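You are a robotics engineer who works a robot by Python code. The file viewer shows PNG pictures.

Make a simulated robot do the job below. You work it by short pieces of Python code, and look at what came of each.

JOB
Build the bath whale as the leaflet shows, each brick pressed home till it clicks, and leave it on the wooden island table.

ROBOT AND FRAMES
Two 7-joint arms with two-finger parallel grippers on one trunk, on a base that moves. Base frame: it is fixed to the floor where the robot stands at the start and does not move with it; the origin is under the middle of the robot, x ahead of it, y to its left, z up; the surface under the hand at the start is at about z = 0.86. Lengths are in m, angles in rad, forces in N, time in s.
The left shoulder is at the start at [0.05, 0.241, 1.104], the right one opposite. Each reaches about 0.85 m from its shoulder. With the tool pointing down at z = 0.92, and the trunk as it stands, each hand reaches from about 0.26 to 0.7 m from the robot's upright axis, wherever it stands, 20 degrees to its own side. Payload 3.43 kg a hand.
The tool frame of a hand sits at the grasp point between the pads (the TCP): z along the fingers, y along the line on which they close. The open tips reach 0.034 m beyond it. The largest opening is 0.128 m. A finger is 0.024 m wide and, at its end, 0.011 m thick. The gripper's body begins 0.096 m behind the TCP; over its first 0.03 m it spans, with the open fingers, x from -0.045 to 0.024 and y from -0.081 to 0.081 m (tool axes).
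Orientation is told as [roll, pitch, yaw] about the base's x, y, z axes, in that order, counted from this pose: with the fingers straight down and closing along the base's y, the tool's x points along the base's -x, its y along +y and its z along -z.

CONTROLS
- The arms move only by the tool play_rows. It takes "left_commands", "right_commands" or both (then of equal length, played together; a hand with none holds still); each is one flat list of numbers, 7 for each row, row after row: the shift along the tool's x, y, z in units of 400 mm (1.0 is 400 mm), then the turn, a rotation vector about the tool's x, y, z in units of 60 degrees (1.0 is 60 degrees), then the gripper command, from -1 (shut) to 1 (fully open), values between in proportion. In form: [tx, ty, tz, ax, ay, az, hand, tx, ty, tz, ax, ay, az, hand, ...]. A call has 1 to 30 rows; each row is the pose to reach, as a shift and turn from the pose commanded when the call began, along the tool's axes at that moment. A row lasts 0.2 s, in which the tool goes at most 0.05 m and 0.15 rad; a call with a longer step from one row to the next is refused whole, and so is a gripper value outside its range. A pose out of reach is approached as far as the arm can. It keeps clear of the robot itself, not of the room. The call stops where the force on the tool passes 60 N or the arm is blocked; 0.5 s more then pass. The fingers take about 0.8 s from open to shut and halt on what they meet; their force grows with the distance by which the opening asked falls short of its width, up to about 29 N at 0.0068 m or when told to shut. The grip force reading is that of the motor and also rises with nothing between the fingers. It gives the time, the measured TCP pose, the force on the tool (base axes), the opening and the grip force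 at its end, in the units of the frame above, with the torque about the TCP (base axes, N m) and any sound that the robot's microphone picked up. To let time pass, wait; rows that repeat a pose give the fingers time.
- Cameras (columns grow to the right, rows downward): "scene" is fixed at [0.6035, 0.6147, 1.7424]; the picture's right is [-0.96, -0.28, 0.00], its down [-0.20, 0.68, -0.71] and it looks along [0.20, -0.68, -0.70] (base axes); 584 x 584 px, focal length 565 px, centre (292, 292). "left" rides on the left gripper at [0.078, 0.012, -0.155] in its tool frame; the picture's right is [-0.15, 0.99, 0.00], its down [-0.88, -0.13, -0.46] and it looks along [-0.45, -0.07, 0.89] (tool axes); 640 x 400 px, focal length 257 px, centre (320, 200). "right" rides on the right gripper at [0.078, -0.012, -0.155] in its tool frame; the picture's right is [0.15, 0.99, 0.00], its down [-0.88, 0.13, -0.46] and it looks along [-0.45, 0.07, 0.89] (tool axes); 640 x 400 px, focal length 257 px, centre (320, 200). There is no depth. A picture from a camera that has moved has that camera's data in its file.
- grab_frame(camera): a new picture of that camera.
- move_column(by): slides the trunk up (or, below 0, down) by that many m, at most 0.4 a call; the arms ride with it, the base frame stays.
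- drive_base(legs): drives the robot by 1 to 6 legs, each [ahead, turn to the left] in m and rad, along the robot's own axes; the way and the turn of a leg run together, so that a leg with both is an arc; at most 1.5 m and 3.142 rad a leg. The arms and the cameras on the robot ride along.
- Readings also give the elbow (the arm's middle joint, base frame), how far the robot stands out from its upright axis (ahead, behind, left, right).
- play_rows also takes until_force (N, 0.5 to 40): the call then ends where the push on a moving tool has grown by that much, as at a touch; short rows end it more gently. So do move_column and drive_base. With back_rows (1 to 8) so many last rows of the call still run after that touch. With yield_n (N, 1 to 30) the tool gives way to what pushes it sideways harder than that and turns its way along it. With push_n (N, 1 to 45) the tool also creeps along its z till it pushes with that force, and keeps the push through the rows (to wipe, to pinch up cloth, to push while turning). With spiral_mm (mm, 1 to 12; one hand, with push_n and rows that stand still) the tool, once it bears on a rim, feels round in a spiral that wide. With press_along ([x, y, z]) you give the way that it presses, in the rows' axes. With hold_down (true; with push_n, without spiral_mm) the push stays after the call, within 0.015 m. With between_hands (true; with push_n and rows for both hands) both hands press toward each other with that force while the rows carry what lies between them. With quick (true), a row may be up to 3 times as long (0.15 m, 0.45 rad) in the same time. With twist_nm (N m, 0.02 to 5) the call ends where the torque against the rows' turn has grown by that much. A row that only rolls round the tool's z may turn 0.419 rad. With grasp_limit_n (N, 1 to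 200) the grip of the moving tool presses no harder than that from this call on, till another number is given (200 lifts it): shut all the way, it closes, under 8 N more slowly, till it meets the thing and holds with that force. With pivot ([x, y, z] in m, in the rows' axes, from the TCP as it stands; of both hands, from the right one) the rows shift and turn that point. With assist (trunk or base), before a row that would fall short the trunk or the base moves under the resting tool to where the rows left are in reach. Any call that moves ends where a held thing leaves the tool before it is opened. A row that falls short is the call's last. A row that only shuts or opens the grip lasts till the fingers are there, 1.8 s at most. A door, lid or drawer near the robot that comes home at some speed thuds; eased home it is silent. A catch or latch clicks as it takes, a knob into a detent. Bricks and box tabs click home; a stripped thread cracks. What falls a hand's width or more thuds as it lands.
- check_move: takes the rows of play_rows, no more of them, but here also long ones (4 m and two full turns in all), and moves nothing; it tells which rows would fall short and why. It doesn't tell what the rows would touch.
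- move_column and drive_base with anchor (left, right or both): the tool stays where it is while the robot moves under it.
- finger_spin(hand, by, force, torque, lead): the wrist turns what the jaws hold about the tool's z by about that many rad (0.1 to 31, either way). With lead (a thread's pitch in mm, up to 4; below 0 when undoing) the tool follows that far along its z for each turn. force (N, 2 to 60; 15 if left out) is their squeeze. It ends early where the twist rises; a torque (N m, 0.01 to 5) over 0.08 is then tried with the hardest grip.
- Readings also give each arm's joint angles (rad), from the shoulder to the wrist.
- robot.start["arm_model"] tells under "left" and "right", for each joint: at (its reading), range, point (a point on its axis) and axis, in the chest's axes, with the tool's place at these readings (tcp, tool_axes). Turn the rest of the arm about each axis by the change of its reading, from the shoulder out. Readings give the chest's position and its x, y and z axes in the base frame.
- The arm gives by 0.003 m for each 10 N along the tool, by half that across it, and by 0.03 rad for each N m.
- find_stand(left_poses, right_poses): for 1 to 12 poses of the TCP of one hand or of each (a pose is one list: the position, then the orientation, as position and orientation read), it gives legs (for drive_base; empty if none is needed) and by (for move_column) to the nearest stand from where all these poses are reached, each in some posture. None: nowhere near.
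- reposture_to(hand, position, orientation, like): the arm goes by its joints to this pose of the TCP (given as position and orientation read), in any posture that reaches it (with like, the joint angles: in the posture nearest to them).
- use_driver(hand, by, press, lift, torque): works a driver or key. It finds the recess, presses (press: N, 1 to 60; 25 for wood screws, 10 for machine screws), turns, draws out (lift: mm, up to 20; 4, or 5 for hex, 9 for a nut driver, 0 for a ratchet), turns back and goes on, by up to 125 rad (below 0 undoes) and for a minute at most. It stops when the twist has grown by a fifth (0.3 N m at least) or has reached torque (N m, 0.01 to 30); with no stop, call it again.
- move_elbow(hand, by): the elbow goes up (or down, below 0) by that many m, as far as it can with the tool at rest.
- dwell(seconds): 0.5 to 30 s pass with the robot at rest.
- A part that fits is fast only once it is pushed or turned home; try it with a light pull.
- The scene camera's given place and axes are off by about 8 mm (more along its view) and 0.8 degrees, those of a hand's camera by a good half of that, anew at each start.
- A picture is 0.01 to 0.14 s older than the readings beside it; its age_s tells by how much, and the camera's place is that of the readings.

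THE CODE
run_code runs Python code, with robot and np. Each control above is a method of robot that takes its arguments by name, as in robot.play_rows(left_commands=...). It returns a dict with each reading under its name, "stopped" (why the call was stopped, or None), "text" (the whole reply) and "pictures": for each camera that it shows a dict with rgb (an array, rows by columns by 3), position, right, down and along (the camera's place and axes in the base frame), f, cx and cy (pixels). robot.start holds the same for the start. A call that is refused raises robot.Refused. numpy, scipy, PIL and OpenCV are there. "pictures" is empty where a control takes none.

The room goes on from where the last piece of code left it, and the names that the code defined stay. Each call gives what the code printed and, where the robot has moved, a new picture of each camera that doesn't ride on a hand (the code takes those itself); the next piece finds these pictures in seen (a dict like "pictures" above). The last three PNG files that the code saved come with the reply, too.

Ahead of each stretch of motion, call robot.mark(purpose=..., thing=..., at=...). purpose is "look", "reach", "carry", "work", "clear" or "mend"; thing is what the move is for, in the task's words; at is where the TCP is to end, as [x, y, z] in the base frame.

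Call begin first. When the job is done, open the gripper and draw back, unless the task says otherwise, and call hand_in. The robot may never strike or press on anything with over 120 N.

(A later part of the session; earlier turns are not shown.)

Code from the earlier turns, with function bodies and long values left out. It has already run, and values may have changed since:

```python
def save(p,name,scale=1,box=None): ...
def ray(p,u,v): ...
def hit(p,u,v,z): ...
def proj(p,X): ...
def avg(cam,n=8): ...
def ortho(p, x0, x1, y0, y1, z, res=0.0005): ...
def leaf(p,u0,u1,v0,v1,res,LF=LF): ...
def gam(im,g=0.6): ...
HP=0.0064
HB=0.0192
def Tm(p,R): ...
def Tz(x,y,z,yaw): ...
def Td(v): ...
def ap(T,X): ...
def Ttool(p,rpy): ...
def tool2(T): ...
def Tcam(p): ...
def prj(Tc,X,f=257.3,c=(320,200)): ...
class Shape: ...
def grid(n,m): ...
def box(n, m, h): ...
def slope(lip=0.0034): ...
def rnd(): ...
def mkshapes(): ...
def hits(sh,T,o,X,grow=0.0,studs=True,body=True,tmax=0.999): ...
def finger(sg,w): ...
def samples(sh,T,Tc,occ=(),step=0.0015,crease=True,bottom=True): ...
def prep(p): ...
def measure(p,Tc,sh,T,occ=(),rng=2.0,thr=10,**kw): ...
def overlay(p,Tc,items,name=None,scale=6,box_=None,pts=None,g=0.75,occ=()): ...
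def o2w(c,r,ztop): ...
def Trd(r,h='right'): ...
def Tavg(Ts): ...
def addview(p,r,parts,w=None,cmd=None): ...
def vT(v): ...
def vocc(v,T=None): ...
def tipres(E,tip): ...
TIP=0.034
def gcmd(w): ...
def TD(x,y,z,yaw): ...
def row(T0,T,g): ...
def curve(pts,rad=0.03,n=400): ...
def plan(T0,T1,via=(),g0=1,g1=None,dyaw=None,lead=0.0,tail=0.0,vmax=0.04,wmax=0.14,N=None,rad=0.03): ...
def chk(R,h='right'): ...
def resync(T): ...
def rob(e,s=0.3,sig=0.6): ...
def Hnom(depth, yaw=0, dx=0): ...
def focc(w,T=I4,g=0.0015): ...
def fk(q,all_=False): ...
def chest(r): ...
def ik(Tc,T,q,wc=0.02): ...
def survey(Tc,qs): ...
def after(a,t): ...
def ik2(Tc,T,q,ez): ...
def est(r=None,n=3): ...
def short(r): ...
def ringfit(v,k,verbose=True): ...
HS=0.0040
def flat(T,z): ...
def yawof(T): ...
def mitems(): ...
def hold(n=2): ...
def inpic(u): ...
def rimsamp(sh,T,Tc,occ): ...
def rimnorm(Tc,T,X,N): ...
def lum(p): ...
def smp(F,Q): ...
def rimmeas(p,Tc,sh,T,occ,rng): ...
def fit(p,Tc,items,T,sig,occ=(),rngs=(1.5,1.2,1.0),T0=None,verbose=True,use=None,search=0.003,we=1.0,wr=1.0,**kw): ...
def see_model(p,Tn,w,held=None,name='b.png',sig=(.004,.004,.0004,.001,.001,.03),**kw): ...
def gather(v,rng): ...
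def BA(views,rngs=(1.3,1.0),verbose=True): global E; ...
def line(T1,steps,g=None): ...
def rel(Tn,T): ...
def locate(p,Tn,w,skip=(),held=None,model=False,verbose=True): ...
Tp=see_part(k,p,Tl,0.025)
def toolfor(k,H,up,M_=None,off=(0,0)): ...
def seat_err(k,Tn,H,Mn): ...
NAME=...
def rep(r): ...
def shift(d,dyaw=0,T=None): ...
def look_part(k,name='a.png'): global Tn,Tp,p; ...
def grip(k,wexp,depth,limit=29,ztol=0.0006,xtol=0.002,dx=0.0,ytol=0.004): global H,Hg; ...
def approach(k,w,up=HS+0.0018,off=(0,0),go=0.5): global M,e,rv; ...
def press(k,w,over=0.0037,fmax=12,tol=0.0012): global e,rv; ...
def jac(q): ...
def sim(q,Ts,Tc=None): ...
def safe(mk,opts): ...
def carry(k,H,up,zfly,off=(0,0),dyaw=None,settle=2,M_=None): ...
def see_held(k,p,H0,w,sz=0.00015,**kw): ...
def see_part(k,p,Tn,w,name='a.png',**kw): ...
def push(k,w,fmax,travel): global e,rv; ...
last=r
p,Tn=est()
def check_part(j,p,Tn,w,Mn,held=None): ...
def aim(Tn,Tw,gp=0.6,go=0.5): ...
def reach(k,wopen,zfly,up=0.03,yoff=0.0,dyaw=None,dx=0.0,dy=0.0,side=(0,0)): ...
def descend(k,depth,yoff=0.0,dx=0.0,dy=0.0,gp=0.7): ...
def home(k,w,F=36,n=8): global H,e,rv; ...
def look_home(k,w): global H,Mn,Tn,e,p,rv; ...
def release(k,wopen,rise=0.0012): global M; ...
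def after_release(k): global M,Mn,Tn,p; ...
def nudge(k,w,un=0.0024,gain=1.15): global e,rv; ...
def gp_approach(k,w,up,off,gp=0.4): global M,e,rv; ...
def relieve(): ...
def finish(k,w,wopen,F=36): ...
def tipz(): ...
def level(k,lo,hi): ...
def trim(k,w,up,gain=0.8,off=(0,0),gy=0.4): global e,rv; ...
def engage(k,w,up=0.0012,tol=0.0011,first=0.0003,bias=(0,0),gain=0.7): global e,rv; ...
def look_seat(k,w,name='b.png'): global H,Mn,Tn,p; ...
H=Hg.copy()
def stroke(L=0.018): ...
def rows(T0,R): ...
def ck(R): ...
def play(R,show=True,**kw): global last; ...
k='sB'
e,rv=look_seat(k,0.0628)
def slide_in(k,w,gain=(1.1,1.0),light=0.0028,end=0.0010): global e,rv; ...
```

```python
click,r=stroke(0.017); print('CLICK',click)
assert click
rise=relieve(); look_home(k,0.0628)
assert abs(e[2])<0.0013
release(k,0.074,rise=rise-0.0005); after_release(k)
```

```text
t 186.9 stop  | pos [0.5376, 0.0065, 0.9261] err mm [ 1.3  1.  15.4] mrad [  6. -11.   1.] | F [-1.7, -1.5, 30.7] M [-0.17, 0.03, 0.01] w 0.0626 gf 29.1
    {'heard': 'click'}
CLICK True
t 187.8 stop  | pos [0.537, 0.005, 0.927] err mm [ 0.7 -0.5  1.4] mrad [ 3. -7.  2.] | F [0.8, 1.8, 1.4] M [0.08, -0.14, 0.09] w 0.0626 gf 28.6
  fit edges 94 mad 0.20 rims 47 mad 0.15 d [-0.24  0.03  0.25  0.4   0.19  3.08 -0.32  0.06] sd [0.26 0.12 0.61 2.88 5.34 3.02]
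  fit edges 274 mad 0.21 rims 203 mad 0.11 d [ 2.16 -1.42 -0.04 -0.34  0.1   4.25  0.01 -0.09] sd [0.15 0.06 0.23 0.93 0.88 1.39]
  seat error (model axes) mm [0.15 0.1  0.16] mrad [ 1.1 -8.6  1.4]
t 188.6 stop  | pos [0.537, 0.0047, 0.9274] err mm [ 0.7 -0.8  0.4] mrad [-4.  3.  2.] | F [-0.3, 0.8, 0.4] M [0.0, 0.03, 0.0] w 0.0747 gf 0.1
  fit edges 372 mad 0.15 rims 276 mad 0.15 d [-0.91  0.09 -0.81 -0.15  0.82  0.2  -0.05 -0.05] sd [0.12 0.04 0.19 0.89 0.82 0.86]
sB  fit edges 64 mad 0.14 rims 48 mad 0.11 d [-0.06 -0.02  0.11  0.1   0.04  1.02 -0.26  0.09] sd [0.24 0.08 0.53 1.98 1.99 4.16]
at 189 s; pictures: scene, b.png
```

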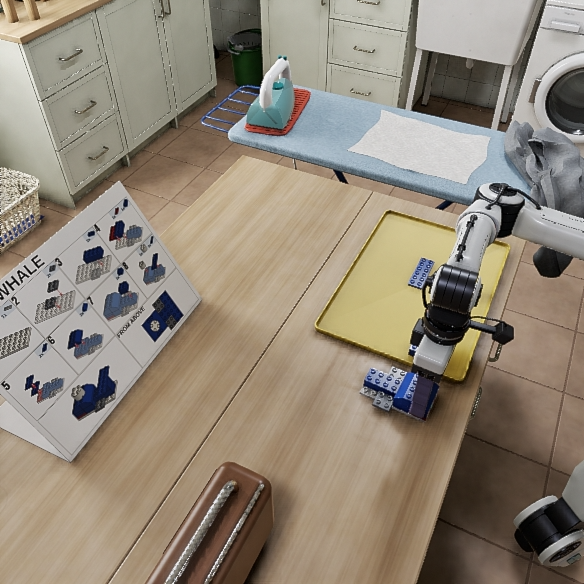

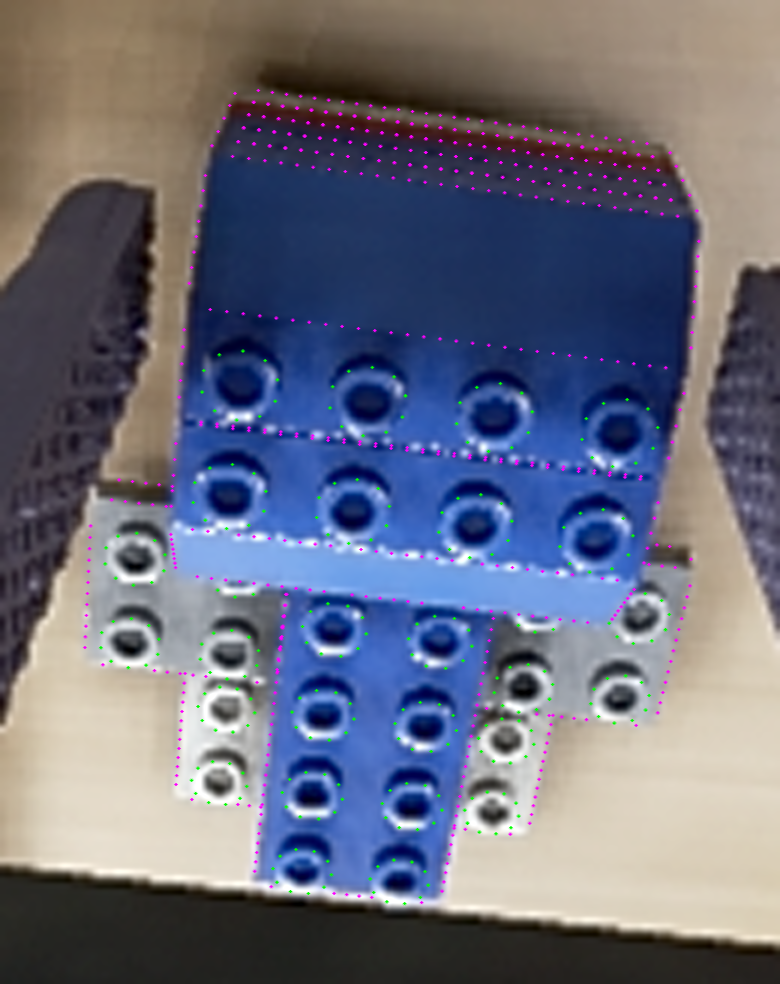

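```python
def look_part(k,name='a.png'):
    global p,Tn,Tp
    w=last['right_grip_width']; p,Tn=est()
    try: Tn=locate(p,Tn,w,skip=[k],verbose=False)
    except Exception as ex: print('  (no landmarks)')
    Tp=see_part(k,p,Tn,w,name=name); print(rel(Tn,Tp)); return Tp
k='b22'; reach(k,0.041,0.975,up=0.036); save(p,'r.png',2)
descend(k,0.011,gp=0.5)
```

```text
t 190.5 stop  | pos [0.5617, -0.1155, 0.9356] err mm [ 2.4 -0.8  1.8] mrad [-2.  3.  0.] | F [0.7, -0.3, 0.1] M [0.0, -0.02, 0.0] w 0.0413 gf 0.0
  q [ 1.52  1.36 -1.3   1.86  1.63 -1.79  1.41] [0.4316, -0.3775, 1.1035]
  fit edges 110 mad 0.10 rims 48 mad 0.15 d [ 0.08 -0.2  -0.   -0.03  0.19  0.1  -0.29  0.08] sd [0.09 0.07 0.15 1.   0.99 5.58]
part in hand axes: dx -0.83 dy 0.11 tips above its bottom 37.48 dyaw -0.5 mrad; tool tilt [-3.   4.2]
t 192.3 stop  | pos [0.5599, -0.1143, 0.9092] err mm [0.5 0.6 0.4] mrad [ 1. -3.  1.] | F [0.9, 0.2, 0.0] M [-0.01, 0.01, 0.0] w 0.0413 gf 0.0
  fit edges 110 mad 0.10 rims 46 mad 0.15 d [ 0.21  0.09  0.01 -0.03  0.19 -2.34 -0.26  0.13] sd [0.09 0.06 0.15 1.   0.99 4.93]
part in hand axes: dx 0.64 dy 0.28 tips above its bottom 10.81 dyaw -2.3 mrad; tool tilt [ 1.7 -2.2]
at 192 s; pictures: scene, r.png, a.png
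```

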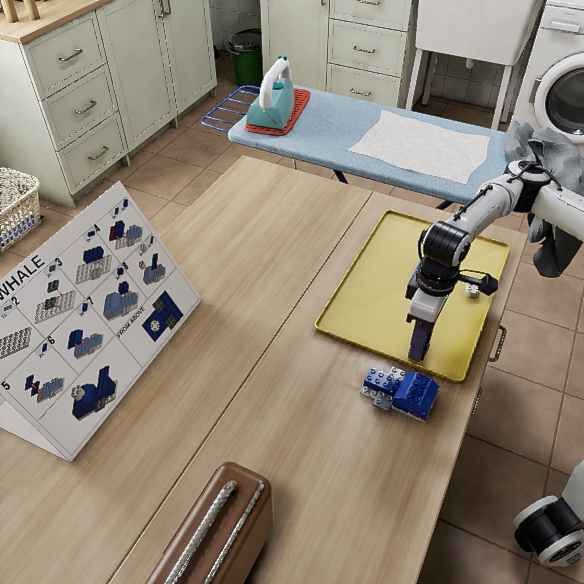

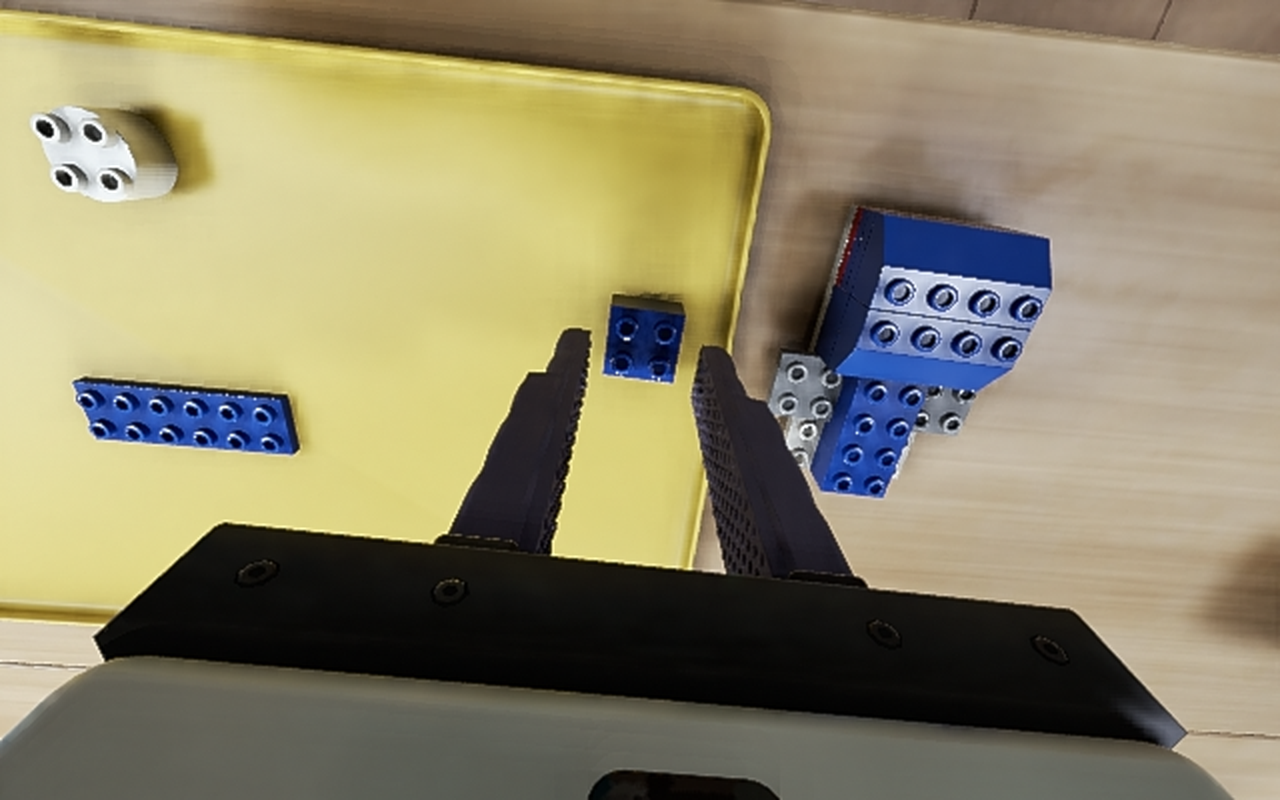

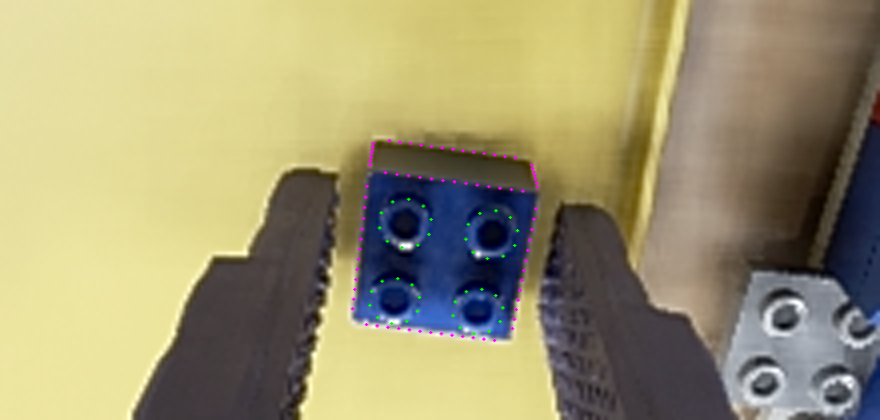

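```python
grip(k,0.0308,0.011,limit=200,ztol=0.0015)
r=carry(k,H,HS+0.007,0.975)
e,rv=look_seat(k,0.0308)
```

```text
t 193.1 stop  | pos [0.5599, -0.1143, 0.9092] err mm [0.5 0.6 0.4] mrad [ 1. -3.  1.] | F [-0.2, 0.2, 0.2] M [0.03, 0.02, -0.01] w 0.0306 gf 29.4
  fit edges 74 mad 0.11 rims 47 mad 0.19 d [ 0.27 -0.14  0.   -0.02  0.18 -0.02 -0.28  0.11] sd [0.09 0.09 0.15 1.   0.99 6.06]
part in hand axes: dx 0.63 dy 0.12 tips above its bottom 10.75 dyaw 0.1 mrad; tool tilt [ 1.7 -2.3]
t 195.4 stop  | pos [0.6291, -0.0165, 0.941] err mm [-0.7 -0.4 -0.2] mrad [ 1. -3. -5.] | F [0.0, 0.3, 0.7] M [-0.07, -0.03, 0.0] w 0.0306 gf 28.6
  q [ 1.57  0.98 -1.34  1.42  1.53 -1.79  1.34] [0.4825, -0.2706, 1.1095]
  fit edges 67 mad 0.11 rims 47 mad 0.19 d [-0.03 -0.04  0.   -0.53  3.1   0.84 -0.31  0.12] sd [0.12 0.09 0.15 2.86 4.9  4.42]
  fit edges 373 mad 0.19 rims 248 mad 0.16 d [-0.31 -0.73 -0.08 -0.37  0.18  0.09 -0.05  0.15] sd [0.04 0.04 0.18 0.91 0.88 0.82]
  seat error (model axes) mm [ 0.5  -0.03 11.07] mrad [-0.5  0.  -5.2]
at 195 s; pictures: scene, a.png, b.png
```

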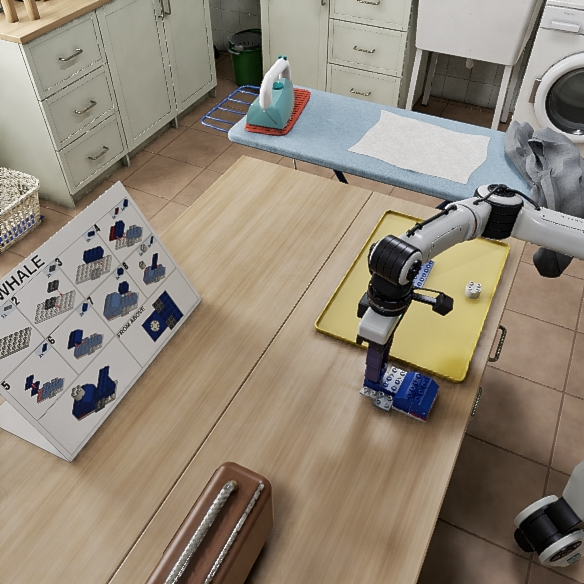

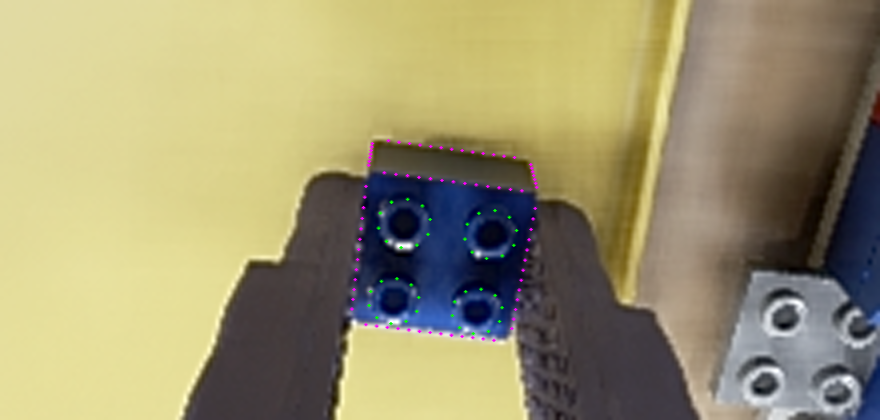

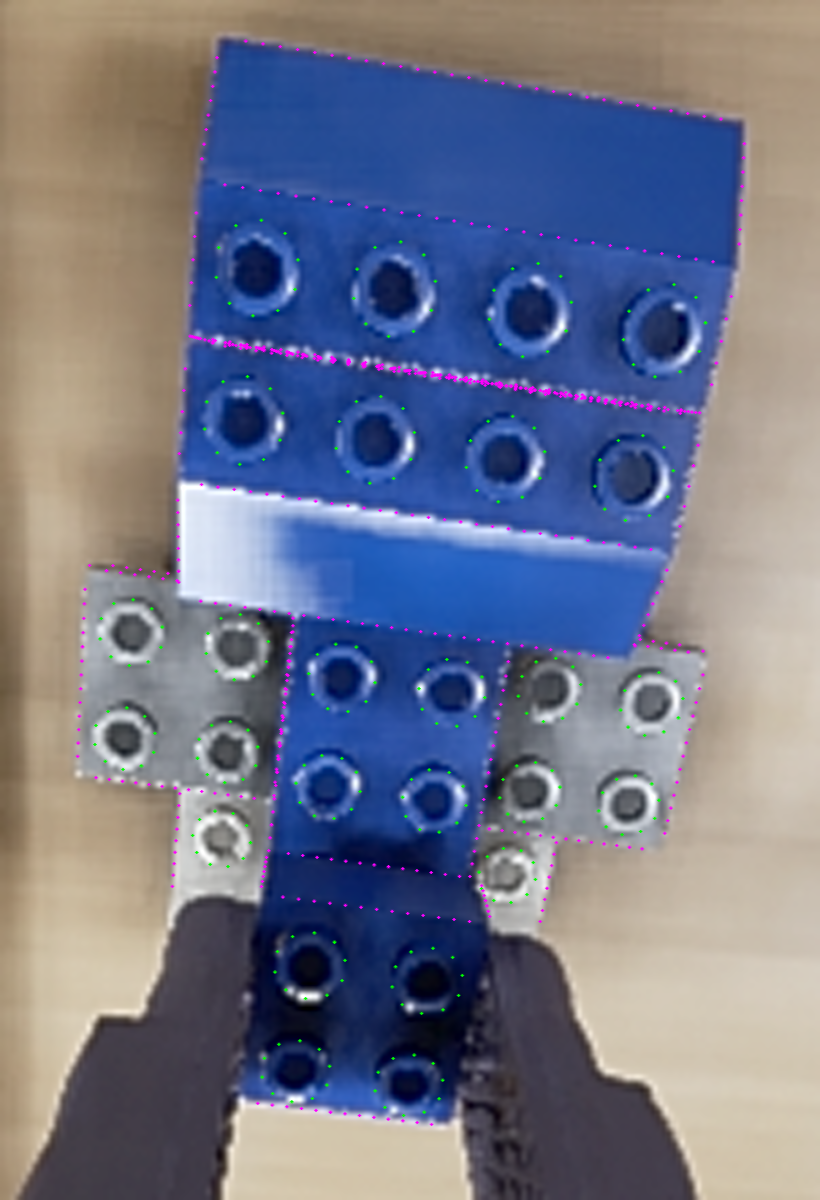

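```python
r=trim(k,0.0308,0.0058,gain=0.8)
assert np.hypot(e[0],e[1])<0.0016
r=slide_in(k,0.0308,gain=(1.0,1.0),end=0.0014)
```

```text
t 196.6 stop  | pos [0.6274, -0.0169, 0.9365] err mm [-2.  -0.9  0.5] mrad [ 1. -4. -0.] | F [0.4, -0.5, -0.5] M [0.01, -0.02, -0.01] w 0.0306 gf 29.1
  fit edges 67 mad 0.10 rims 47 mad 0.21 d [-0.02 -0.02  0.   -0.25  2.82  0.55 -0.3   0.11] sd [0.12 0.09 0.15 2.85 4.89 4.47]
  fit edges 371 mad 0.22 rims 248 mad 0.17 d [-0.6  -0.66 -0.08 -0.65  0.42 -1.15 -0.03  0.17] sd [0.04 0.04 0.17 0.91 0.88 0.83]
  seat error (model axes) mm [-0.72 -0.19  5.95] mrad [-0.2 -1.   4.1]
t 198.4 stop  | pos [0.6305, -0.0156, 0.9323] err mm [0.3 0.4 0.9] mrad [ 1. -6.  2.] | F [0.3, -0.2, 4.0] M [-0.09, -0.04, -0.01] w 0.0306 gf 29.1
  fit edges 53 mad 0.12 rims 47 mad 0.20 d [-0.02 -0.01 -0.   -0.25  3.    0.53 -0.31  0.12] sd [0.14 0.09 0.15 2.85 5.21 4.52]
  fit edges 367 mad 0.19 rims 250 mad 0.17 d [ 0.56  0.32 -0.37 -0.61  0.22  1.19 -0.08  0.13] sd [0.04 0.04 0.17 0.9  0.87 0.81]
  seat error (model axes) mm [-0.08  0.01  3.  ] mrad [-0.3 -1.5  1.3]
at 198 s; pictures: scene, b.png
```

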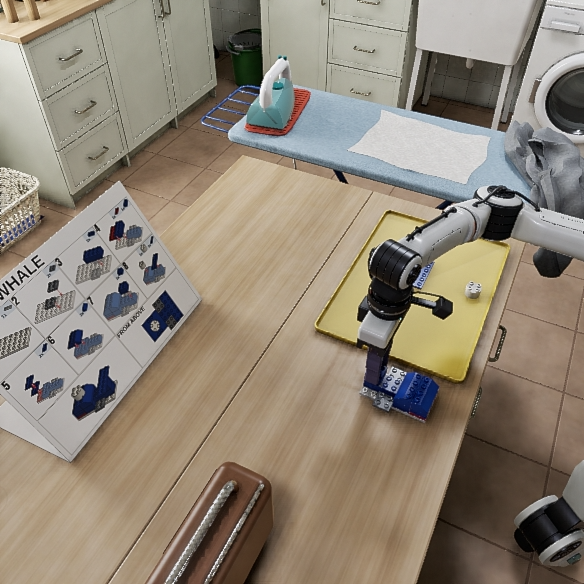

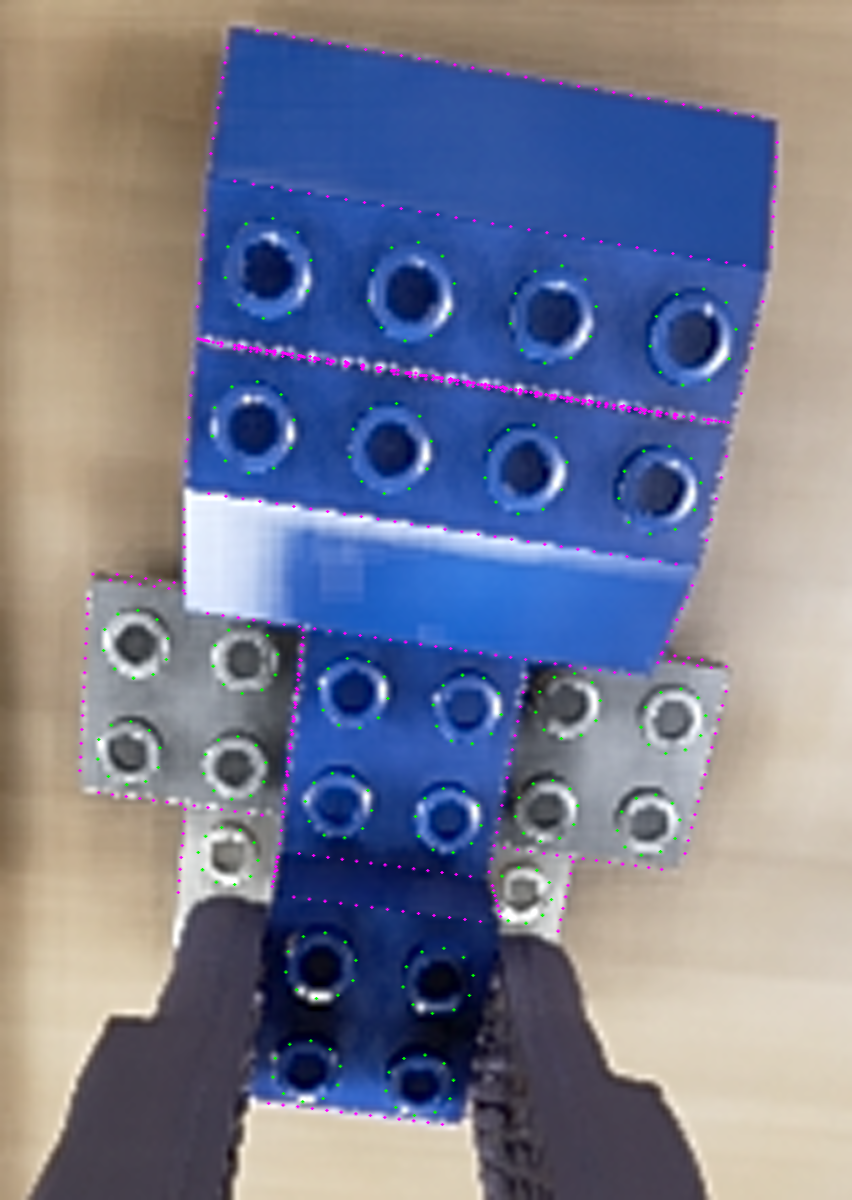

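```python
click,r=stroke(0.012); print('CLICK',click)
assert click
rise=relieve(); look_home(k,0.0308)
assert abs(e[2])<0.0015
release(k,0.043,rise=rise-0.0005); after_release(k)
```

```text
t 200.2 stop  | pos [0.6294, -0.0155, 0.9293] err mm [-0.8  0.5  9.9] mrad [ 4. -6.  2.] | F [-1.2, -1.9, 20.4] M [-0.21, 0.1, -0.02] w 0.0306 gf 28.9
    {'heard': 'click'}
CLICK True
t 201.0 stop  | pos [0.6299, -0.0152, 0.9294] err mm [-0.3  0.8  0. ] mrad [ 2. -6.  2.] | F [1.3, -0.4, 1.4] M [0.01, -0.02, -0.03] w 0.0306 gf 28.9
  fit edges 59 mad 0.12 rims 47 mad 0.21 d [-0.18 -0.    0.24 -0.12  4.64  0.55 -0.27  0.11] sd [0.37 0.11 0.86 2.86 4.99 4.48]
  fit edges 360 mad 0.20 rims 238 mad 0.17 d [-0.18  1.04 -0.52 -0.45  0.12  1.42 -0.1   0.17] sd [0.04 0.04 0.16 0.9  0.87 0.82]
  seat error (model axes) mm [-0.24  0.03 -0.04] mrad [1.4 1.3 2.2]
t 201.7 stop  | pos [0.63, -0.0165, 0.9314] err mm [-0.2 -0.5  2. ] mrad [-2.  1.  4.] | F [0.0, 0.5, 0.1] M [-0.02, 0.01, 0.04] w 0.0437 gf 0.0
  fit edges 450 mad 0.20 rims 298 mad 0.17 d [ 1.07 -0.97 -0.34 -0.38  0.35 -0.26 -0.1   0.17] sd [0.04 0.04 0.13 0.87 0.86 0.67]
b22  fit edges 83 mad 0.11 rims 48 mad 0.22 d [-0.26 -0.02  0.37  0.06  0.21  0.45 -0.29  0.12] sd [0.39 0.09 0.91 1.97 1.97 5.63]
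at 202 s; pictures: scene, b.png
```

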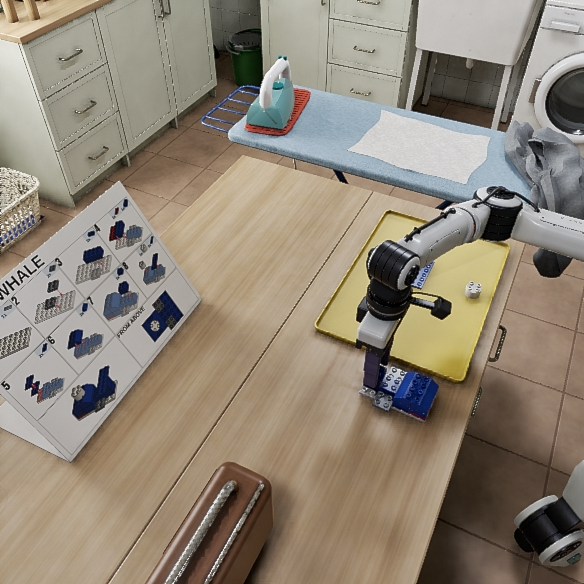

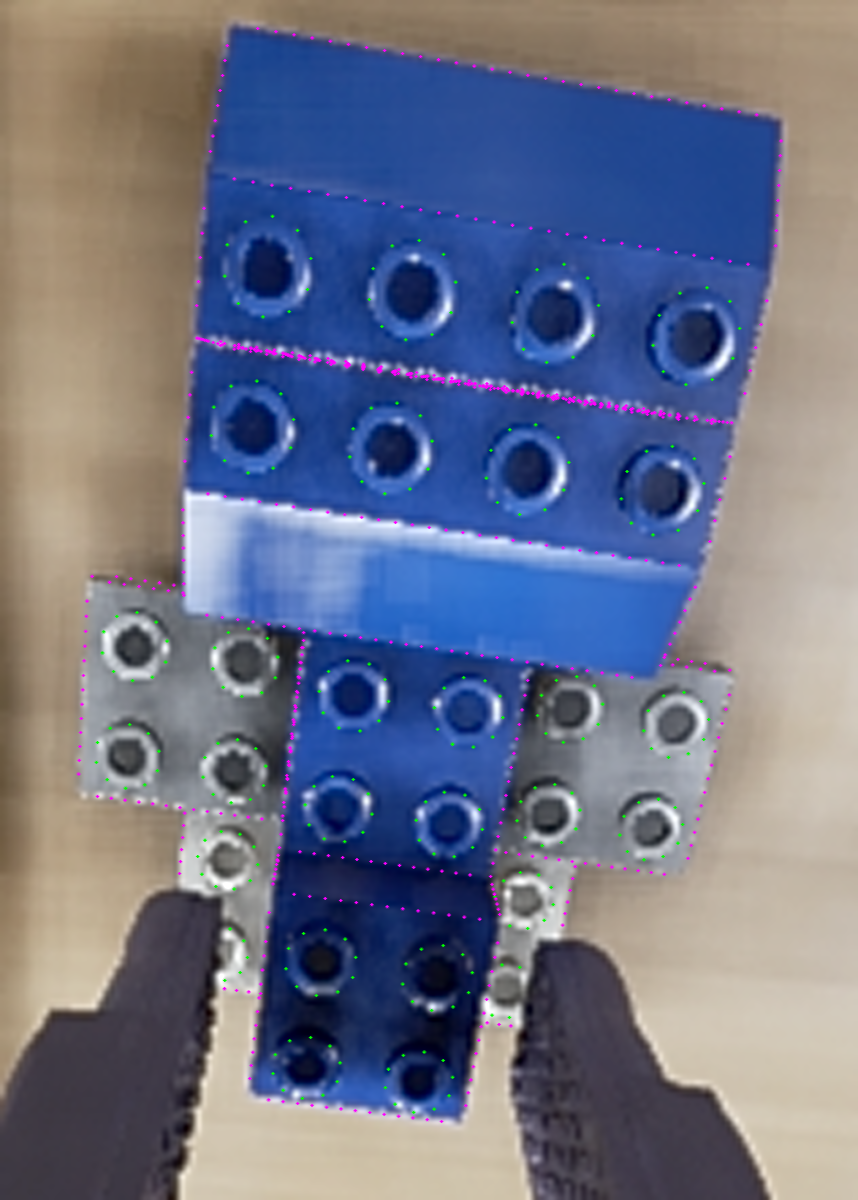

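```python
k='rnd'; reach(k,0.036,0.98,up=0.037); save(p,'r.png',2)
descend(k,HB+0.0008,gp=0.5)
```

```text
t 204.9 stop  | pos [0.4671, -0.3084, 0.9358] err mm [-1.5  0.5  1. ] mrad [-2.  0. -1.] | F [-0.7, -0.1, -0.5] M [0.0, 0.0, 0.02] w 0.0363 gf 0.0
  q [ 1.38  2.13 -1.24  2.19  1.75 -1.66  0.93] [0.2378, -0.498, 1.1396]
  fit edges 68 mad 0.22 rims 46 mad 0.06 d [ 0.    0.07 -0.   -0.01  0.06  6.68 -0.18  0.04] sd [0.11 0.08 0.15 0.99 1.   9.85]
part in hand axes: dx 0.87 dy -0.05 tips above its bottom 37.76 dyaw 5.7 mrad; tool tilt [-0.2  1.6]
t 206.3 stop  | pos [0.4684, -0.3076, 0.918] err mm [-0.2  1.2  0.2] mrad [ 0.  0. -9.] | F [-0.1, -0.1, -0.5] M [0.0, -0.02, 0.0] w 0.0363 gf 0.0
  fit edges 69 mad 0.19 rims 47 mad 0.17 d [ 0.07  0.19 -0.   -0.03  0.06 -1.75 -0.19 -0.03] sd [0.11 0.07 0.15 0.99 1.   9.89]
part in hand axes: dx -0.24 dy -0.62 tips above its bottom 20.20 dyaw -0.9 mrad; tool tilt [-0.6  0.4]
at 206 s; pictures: scene, r.png, a.png
```

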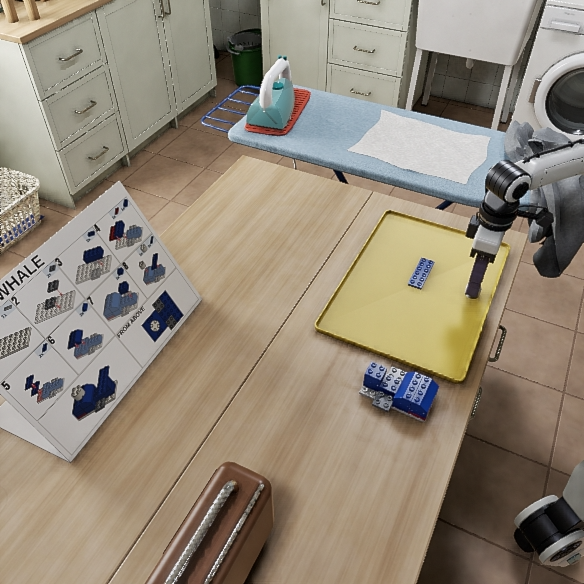

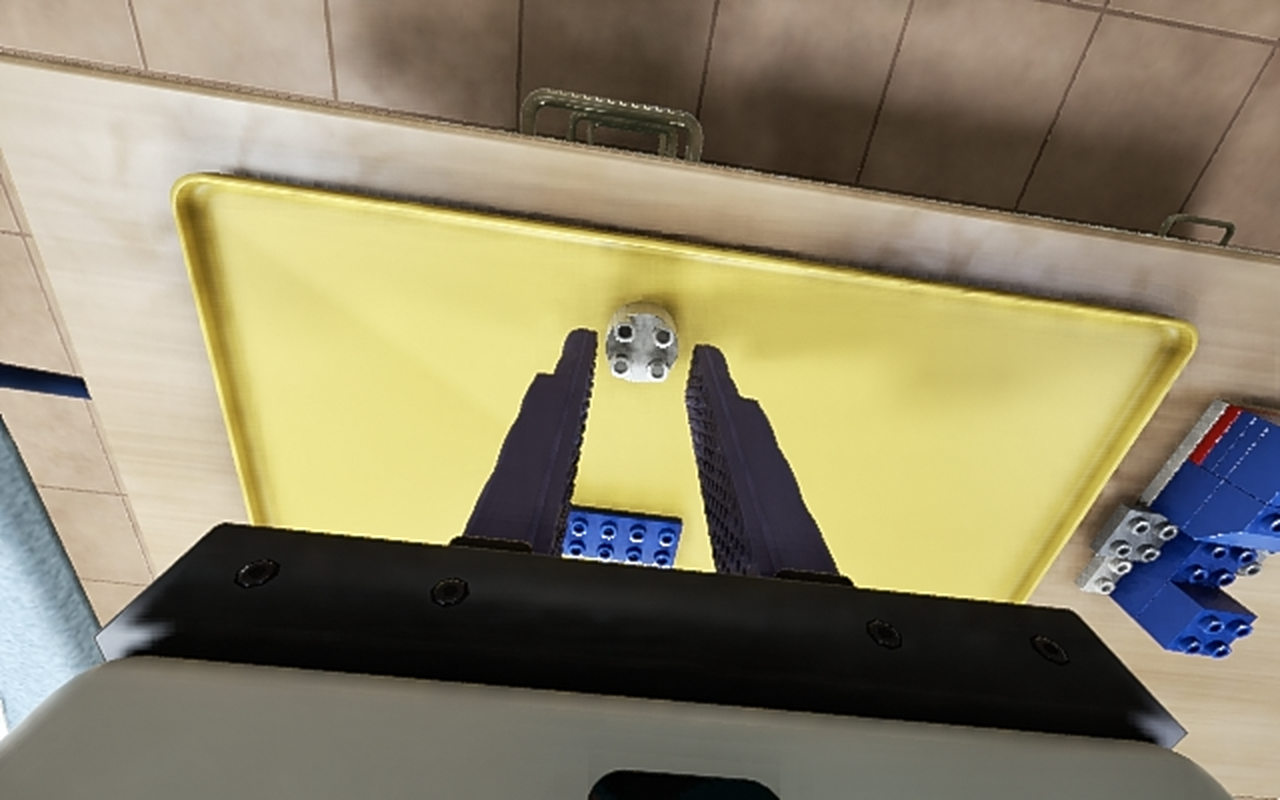

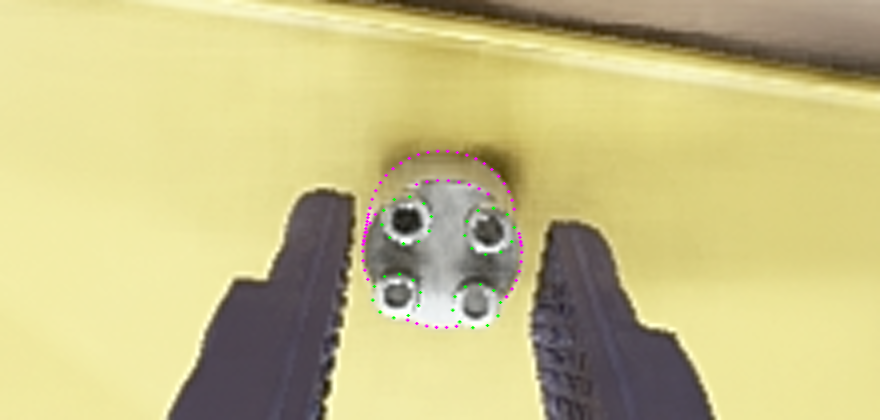

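```python
grip(k,0.0247,HB+0.0009,limit=200,ztol=0.001)
assert HB<H[2,3]-TIP<HB+0.0022,H[2,3]
r=carry(k,H,HS+0.007,1.0)
e,rv=look_seat(k,0.0247)
```

```text
t 207.1 stop  | pos [0.4683, -0.3076, 0.9182] err mm [-0.3  1.2  0.4] mrad [-1. -2.  2.] | F [0.3, 0.0, 0.0] M [0.03, 0.03, -0.01] w 0.0246 gf 29.5
  fit edges 31 mad 0.17 rims 48 mad 0.20 d [-0.07  0.58  0.01  0.05  0.04  1.67 -0.18 -0.02] sd [ 0.11  0.11  0.15  1.    1.   10.7 ]
part in hand axes: dx -0.42 dy 0.06 tips above its bottom 20.18 dyaw -6.2 mrad; tool tilt [-0.4  0.7]
t 210.7 stop  | pos [0.5534, 0.0018, 0.9698] err mm [-0.1  0.8 -0.1] mrad [ 3. -3.  3.] | F [0.0, -0.1, -0.3] M [0.03, 0.02, 0.02] w 0.0246 gf 29.0
  q [ 1.64  1.01 -1.36  1.7   1.64 -1.84  1.59] [0.478, -0.2782, 1.1256]
  fit edges 34 mad 0.15 rims 48 mad 0.28 d [-0.1  -0.    0.    0.45  1.3   1.88 -0.15  0.02] sd [0.14 0.12 0.15 2.87 5.25 5.29]
  fit edges 207 mad 0.15 rims 60 mad 0.15 d [-0.56  0.21 -0.58 -0.01  0.85 -0.53 -0.16  0.04] sd [0.11 0.07 0.25 0.99 0.95 1.39]
  seat error (model axes) mm [ 0.6   0.4  10.67] mrad [ 2.4 -2.5  3.4]
at 211 s; pictures: scene, a.png, b.png
```

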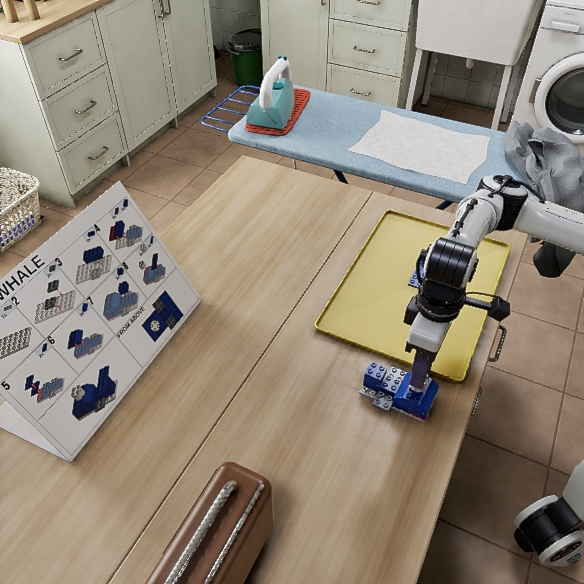

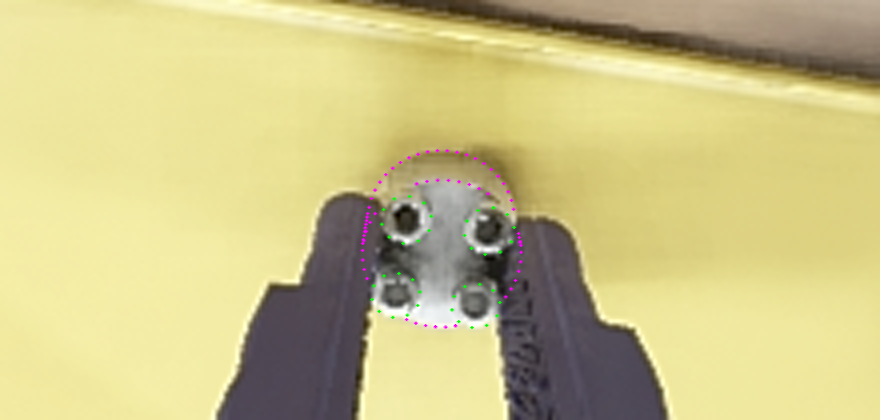

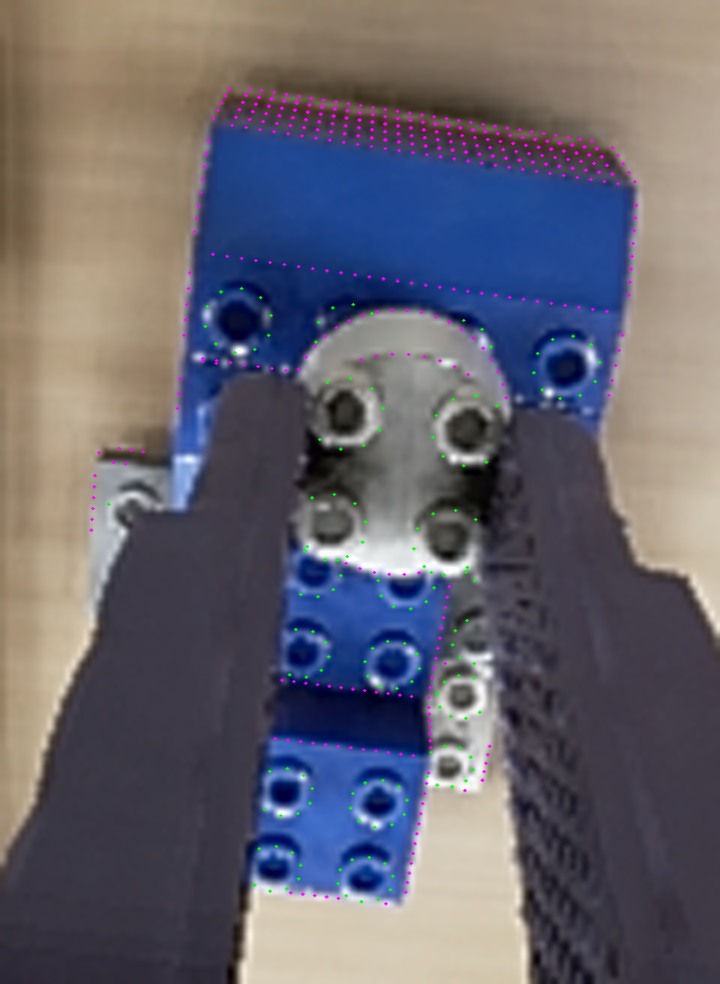

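```python
r=trim(k,0.0247,0.0058,gain=0.7)
assert np.hypot(e[0],e[1])<0.0016
r=slide_in(k,0.0247,gain=(1.0,1.0),end=0.0014)
```

```text
t 211.8 stop  | pos [0.5531, 0.0008, 0.966] err mm [ 0.1 -0.1  1. ] mrad [ 3.  0. -5.] | F [0.8, 0.2, 0.5] M [0.02, -0.01, 0.01] w 0.0246 gf 28.9
  fit edges 34 mad 0.21 rims 48 mad 0.28 d [-0.12  0.    0.    0.55  2.29  1.86 -0.12  0.02] sd [0.14 0.12 0.15 2.88 5.23 5.25]
  fit edges 204 mad 0.20 rims 36 mad 0.09 d [ 0.06 -0.68 -0.3   0.07  0.64 -0.9  -0.1  -0.01] sd [0.11 0.08 0.24 0.99 0.95 1.43]
  seat error (model axes) mm [-0.18 -0.08  6.38] mrad [ 2.8 -0.6 -5.5]
t 213.6 stop  | pos [0.5535, 0.0018, 0.9638] err mm [0.3 0.9 3.8] mrad [ 4. -2. -7.] | F [0.0, 0.5, 1.6] M [0.05, -0.03, 0.02] w 0.0246 gf 29.2
  fit edges 34 mad 0.21 rims 48 mad 0.23 d [-0.11  0.03  0.    0.37  1.96  2.29 -0.12  0.03] sd [0.14 0.11 0.15 2.86 5.25 5.32]
  fit edges 196 mad 0.11 rims 48 mad 0.16 d [ 0.98  0.49  0.06  0.03  0.44 -5.88 -0.1   0.05] sd [0.11 0.08 0.24 0.99 0.96 1.45]
  seat error (model axes) mm [-0.13 -0.25  4.06] mrad [ 4.3 -2.9 -0.7]
at 214 s; pictures: scene, b.png
```

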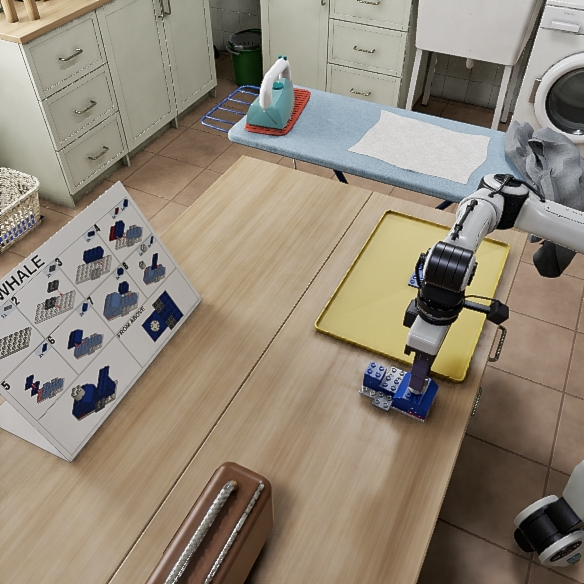

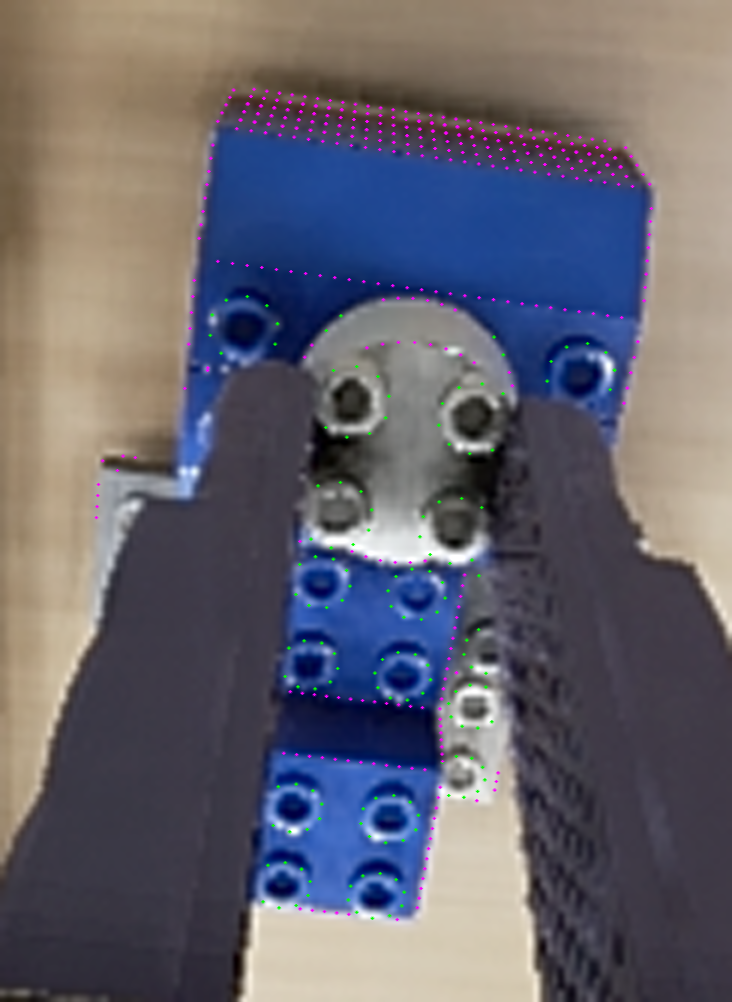

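```python
L=0.012
r=play([(shift([0,0,-L*f]),-1) for f in (0.15,0.3,0.5,0.7,0.85,0.95,1,1)],until_force=26)
click='click' in str(r.get('heard','')); print('CLICK',click)
if short(r): resync(Trd(r))
look_home(k,0.0247)
```

```text
t 215.4 stop  | pos [0.5526, 0.0013, 0.9581] err mm [-0.6  0.4 10.1] mrad [ 9. -7. -9.] | F [-0.7, -1.6, 18.4] M [0.0, 0.0, -0.08] w 0.0246 gf 28.9
    {'heard': 'click'}
CLICK True
  fit edges 33 mad 0.26 rims 48 mad 0.21 d [ 0.01 -0.05  0.15 -0.42  1.3   2.04 -0.16  0.  ] sd [0.41 0.13 1.04 2.88 5.35 5.25]
  fit edges 202 mad 0.17 rims 47 mad 0.10 d [-0.84 -0.03 -0.54  0.02  0.66 -6.13 -0.13  0.01] sd [0.11 0.08 0.24 0.99 0.96 1.43]
  seat error (model axes) mm [0.02 0.19 0.23] mrad [ 9.  -4.9  0.5]
at 215 s; pictures: scene, b.png
```

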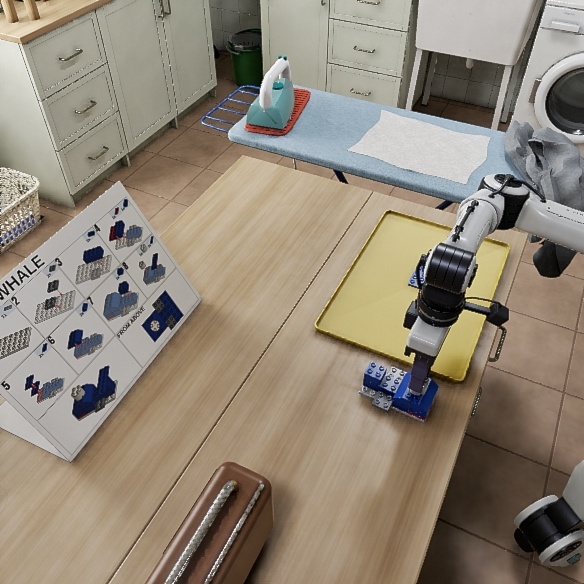

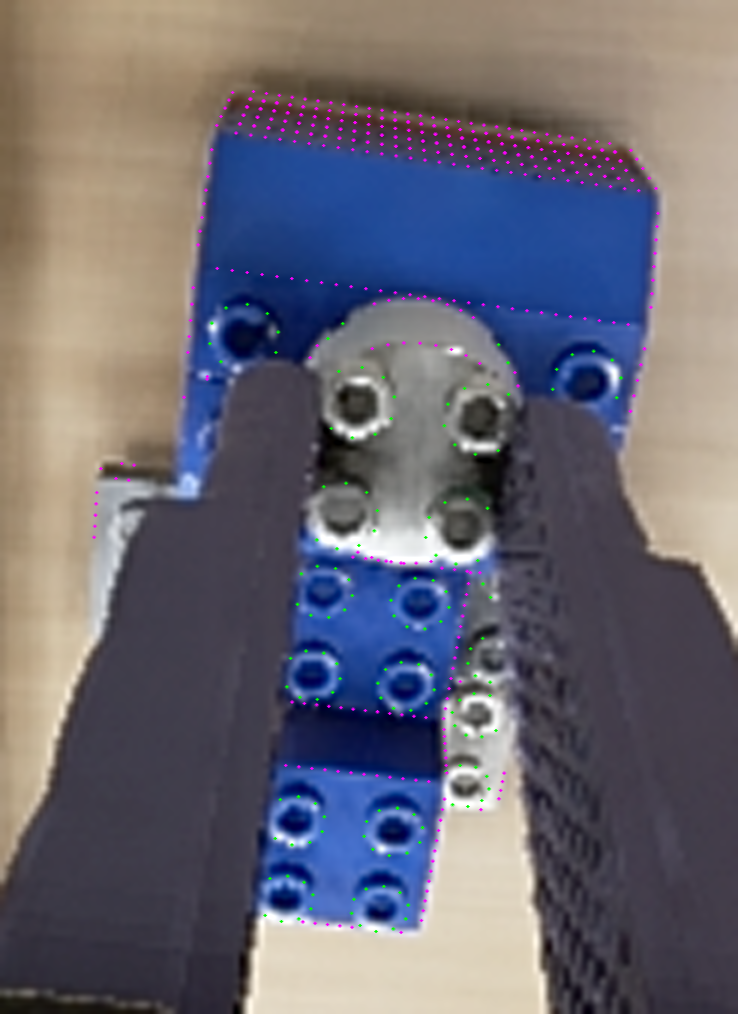

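```python
rise=relieve(); look_home(k,0.0247)
release(k,0.038,rise=rise); after_release(k)
k='tail'; reach(k,0.100,0.99,up=0.03); save(p,'r.png',2)
descend(k,HP+0.0008,gp=0.5)
```

```text
t 216.1 stop  | pos [0.5527, 0.0013, 0.9581] err mm [-0.5  0.4  1.1] mrad [ 7. -5. -7.] | F [-0.2, 0.5, 2.3] M [0.17, -0.1, -0.04] w 0.0246 gf 28.7
  fit edges 32 mad 0.28 rims 48 mad 0.21 d [-0.   -0.04  0.21 -0.46  0.94  2.55 -0.17  0.01] sd [0.42 0.13 1.04 2.88 5.34 5.25]
  fit edges 202 mad 0.15 rims 48 mad 0.14 d [-0.03  0.67 -0.63 -0.02  0.61 -4.45 -0.15  0.04] sd [0.11 0.08 0.24 0.99 0.95 1.42]
  seat error (model axes) mm [-0.01  0.18  0.27] mrad [ 7.5 -3.5  1.3]
t 217.0 stop  | pos [0.5546, -0.0005, 0.9608] err mm [ 1.4 -1.4  2.2] mrad [1. 0. 1.] | F [-0.7, -0.3, -1.1] M [0.02, 0.0, 0.02] w 0.0373 gf 0.0
  fit edges 339 mad 0.19 rims 168 mad 0.12 d [ 1.02 -2.04  0.13  0.15  0.17  6.92 -0.04 -0.01] sd [0.1  0.06 0.2  0.92 0.85 1.01]
rnd  fit edges 60 mad 0.17 rims 48 mad 0.20 d [-0.82 -0.16  2.02 -0.01 -0.13 -1.59 -0.13 -0.05] sd [0.41 0.1  1.03 1.96 1.97 8.86]
t 220.5 stop  | pos [0.582, -0.3404, 0.9277] err mm [-0.7 -0.8 -0.1] mrad [ 6. -4. -7.] | F [-0.4, 0.1, 0.0] M [-0.01, -0.03, -0.04] w 0.0997 gf 0.0
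  q [ 1.67  1.85 -1.46  1.71  1.57 -1.77  0.74] [0.321, -0.4728, 1.0982]
  (no landmarks)
  fit edges 209 mad 0.13 rims 144 mad 0.15 d [-0.09 -0.28 -0.03  0.02  0.09  0.04 -0.37  0.05] sd [0.06 0.06 0.14 0.99 0.99 1.48]
part in hand axes: dx 0.27 dy 0.19 tips above its bottom 29.79 dyaw 6.0 mrad; tool tilt [ 5.7 -2.8]
t 222.1 stop  | pos [0.5818, -0.3405, 0.9075] err mm [-0.7 -0.7  2.5] mrad [ 5. -3.  1.] | F [-0.4, -0.3, 0.4] M [0.01, -0.01, 0.02] w 0.0997 gf 0.0
  (no landmarks)
  fit edges 221 mad 0.11 rims 141 mad 0.23 d [-0.02 -0.21  0.07 -0.01  0.15 -0.49 -0.29  0.06] sd [0.07 0.05 0.14 0.99 0.99 1.44]
part in hand axes: dx 1.28 dy 0.46 tips above its bottom 8.96 dyaw -2.5 mrad; tool tilt [ 4.2 -2. ]
at 222 s; pictures: scene, b.png, r.png, a.png
```

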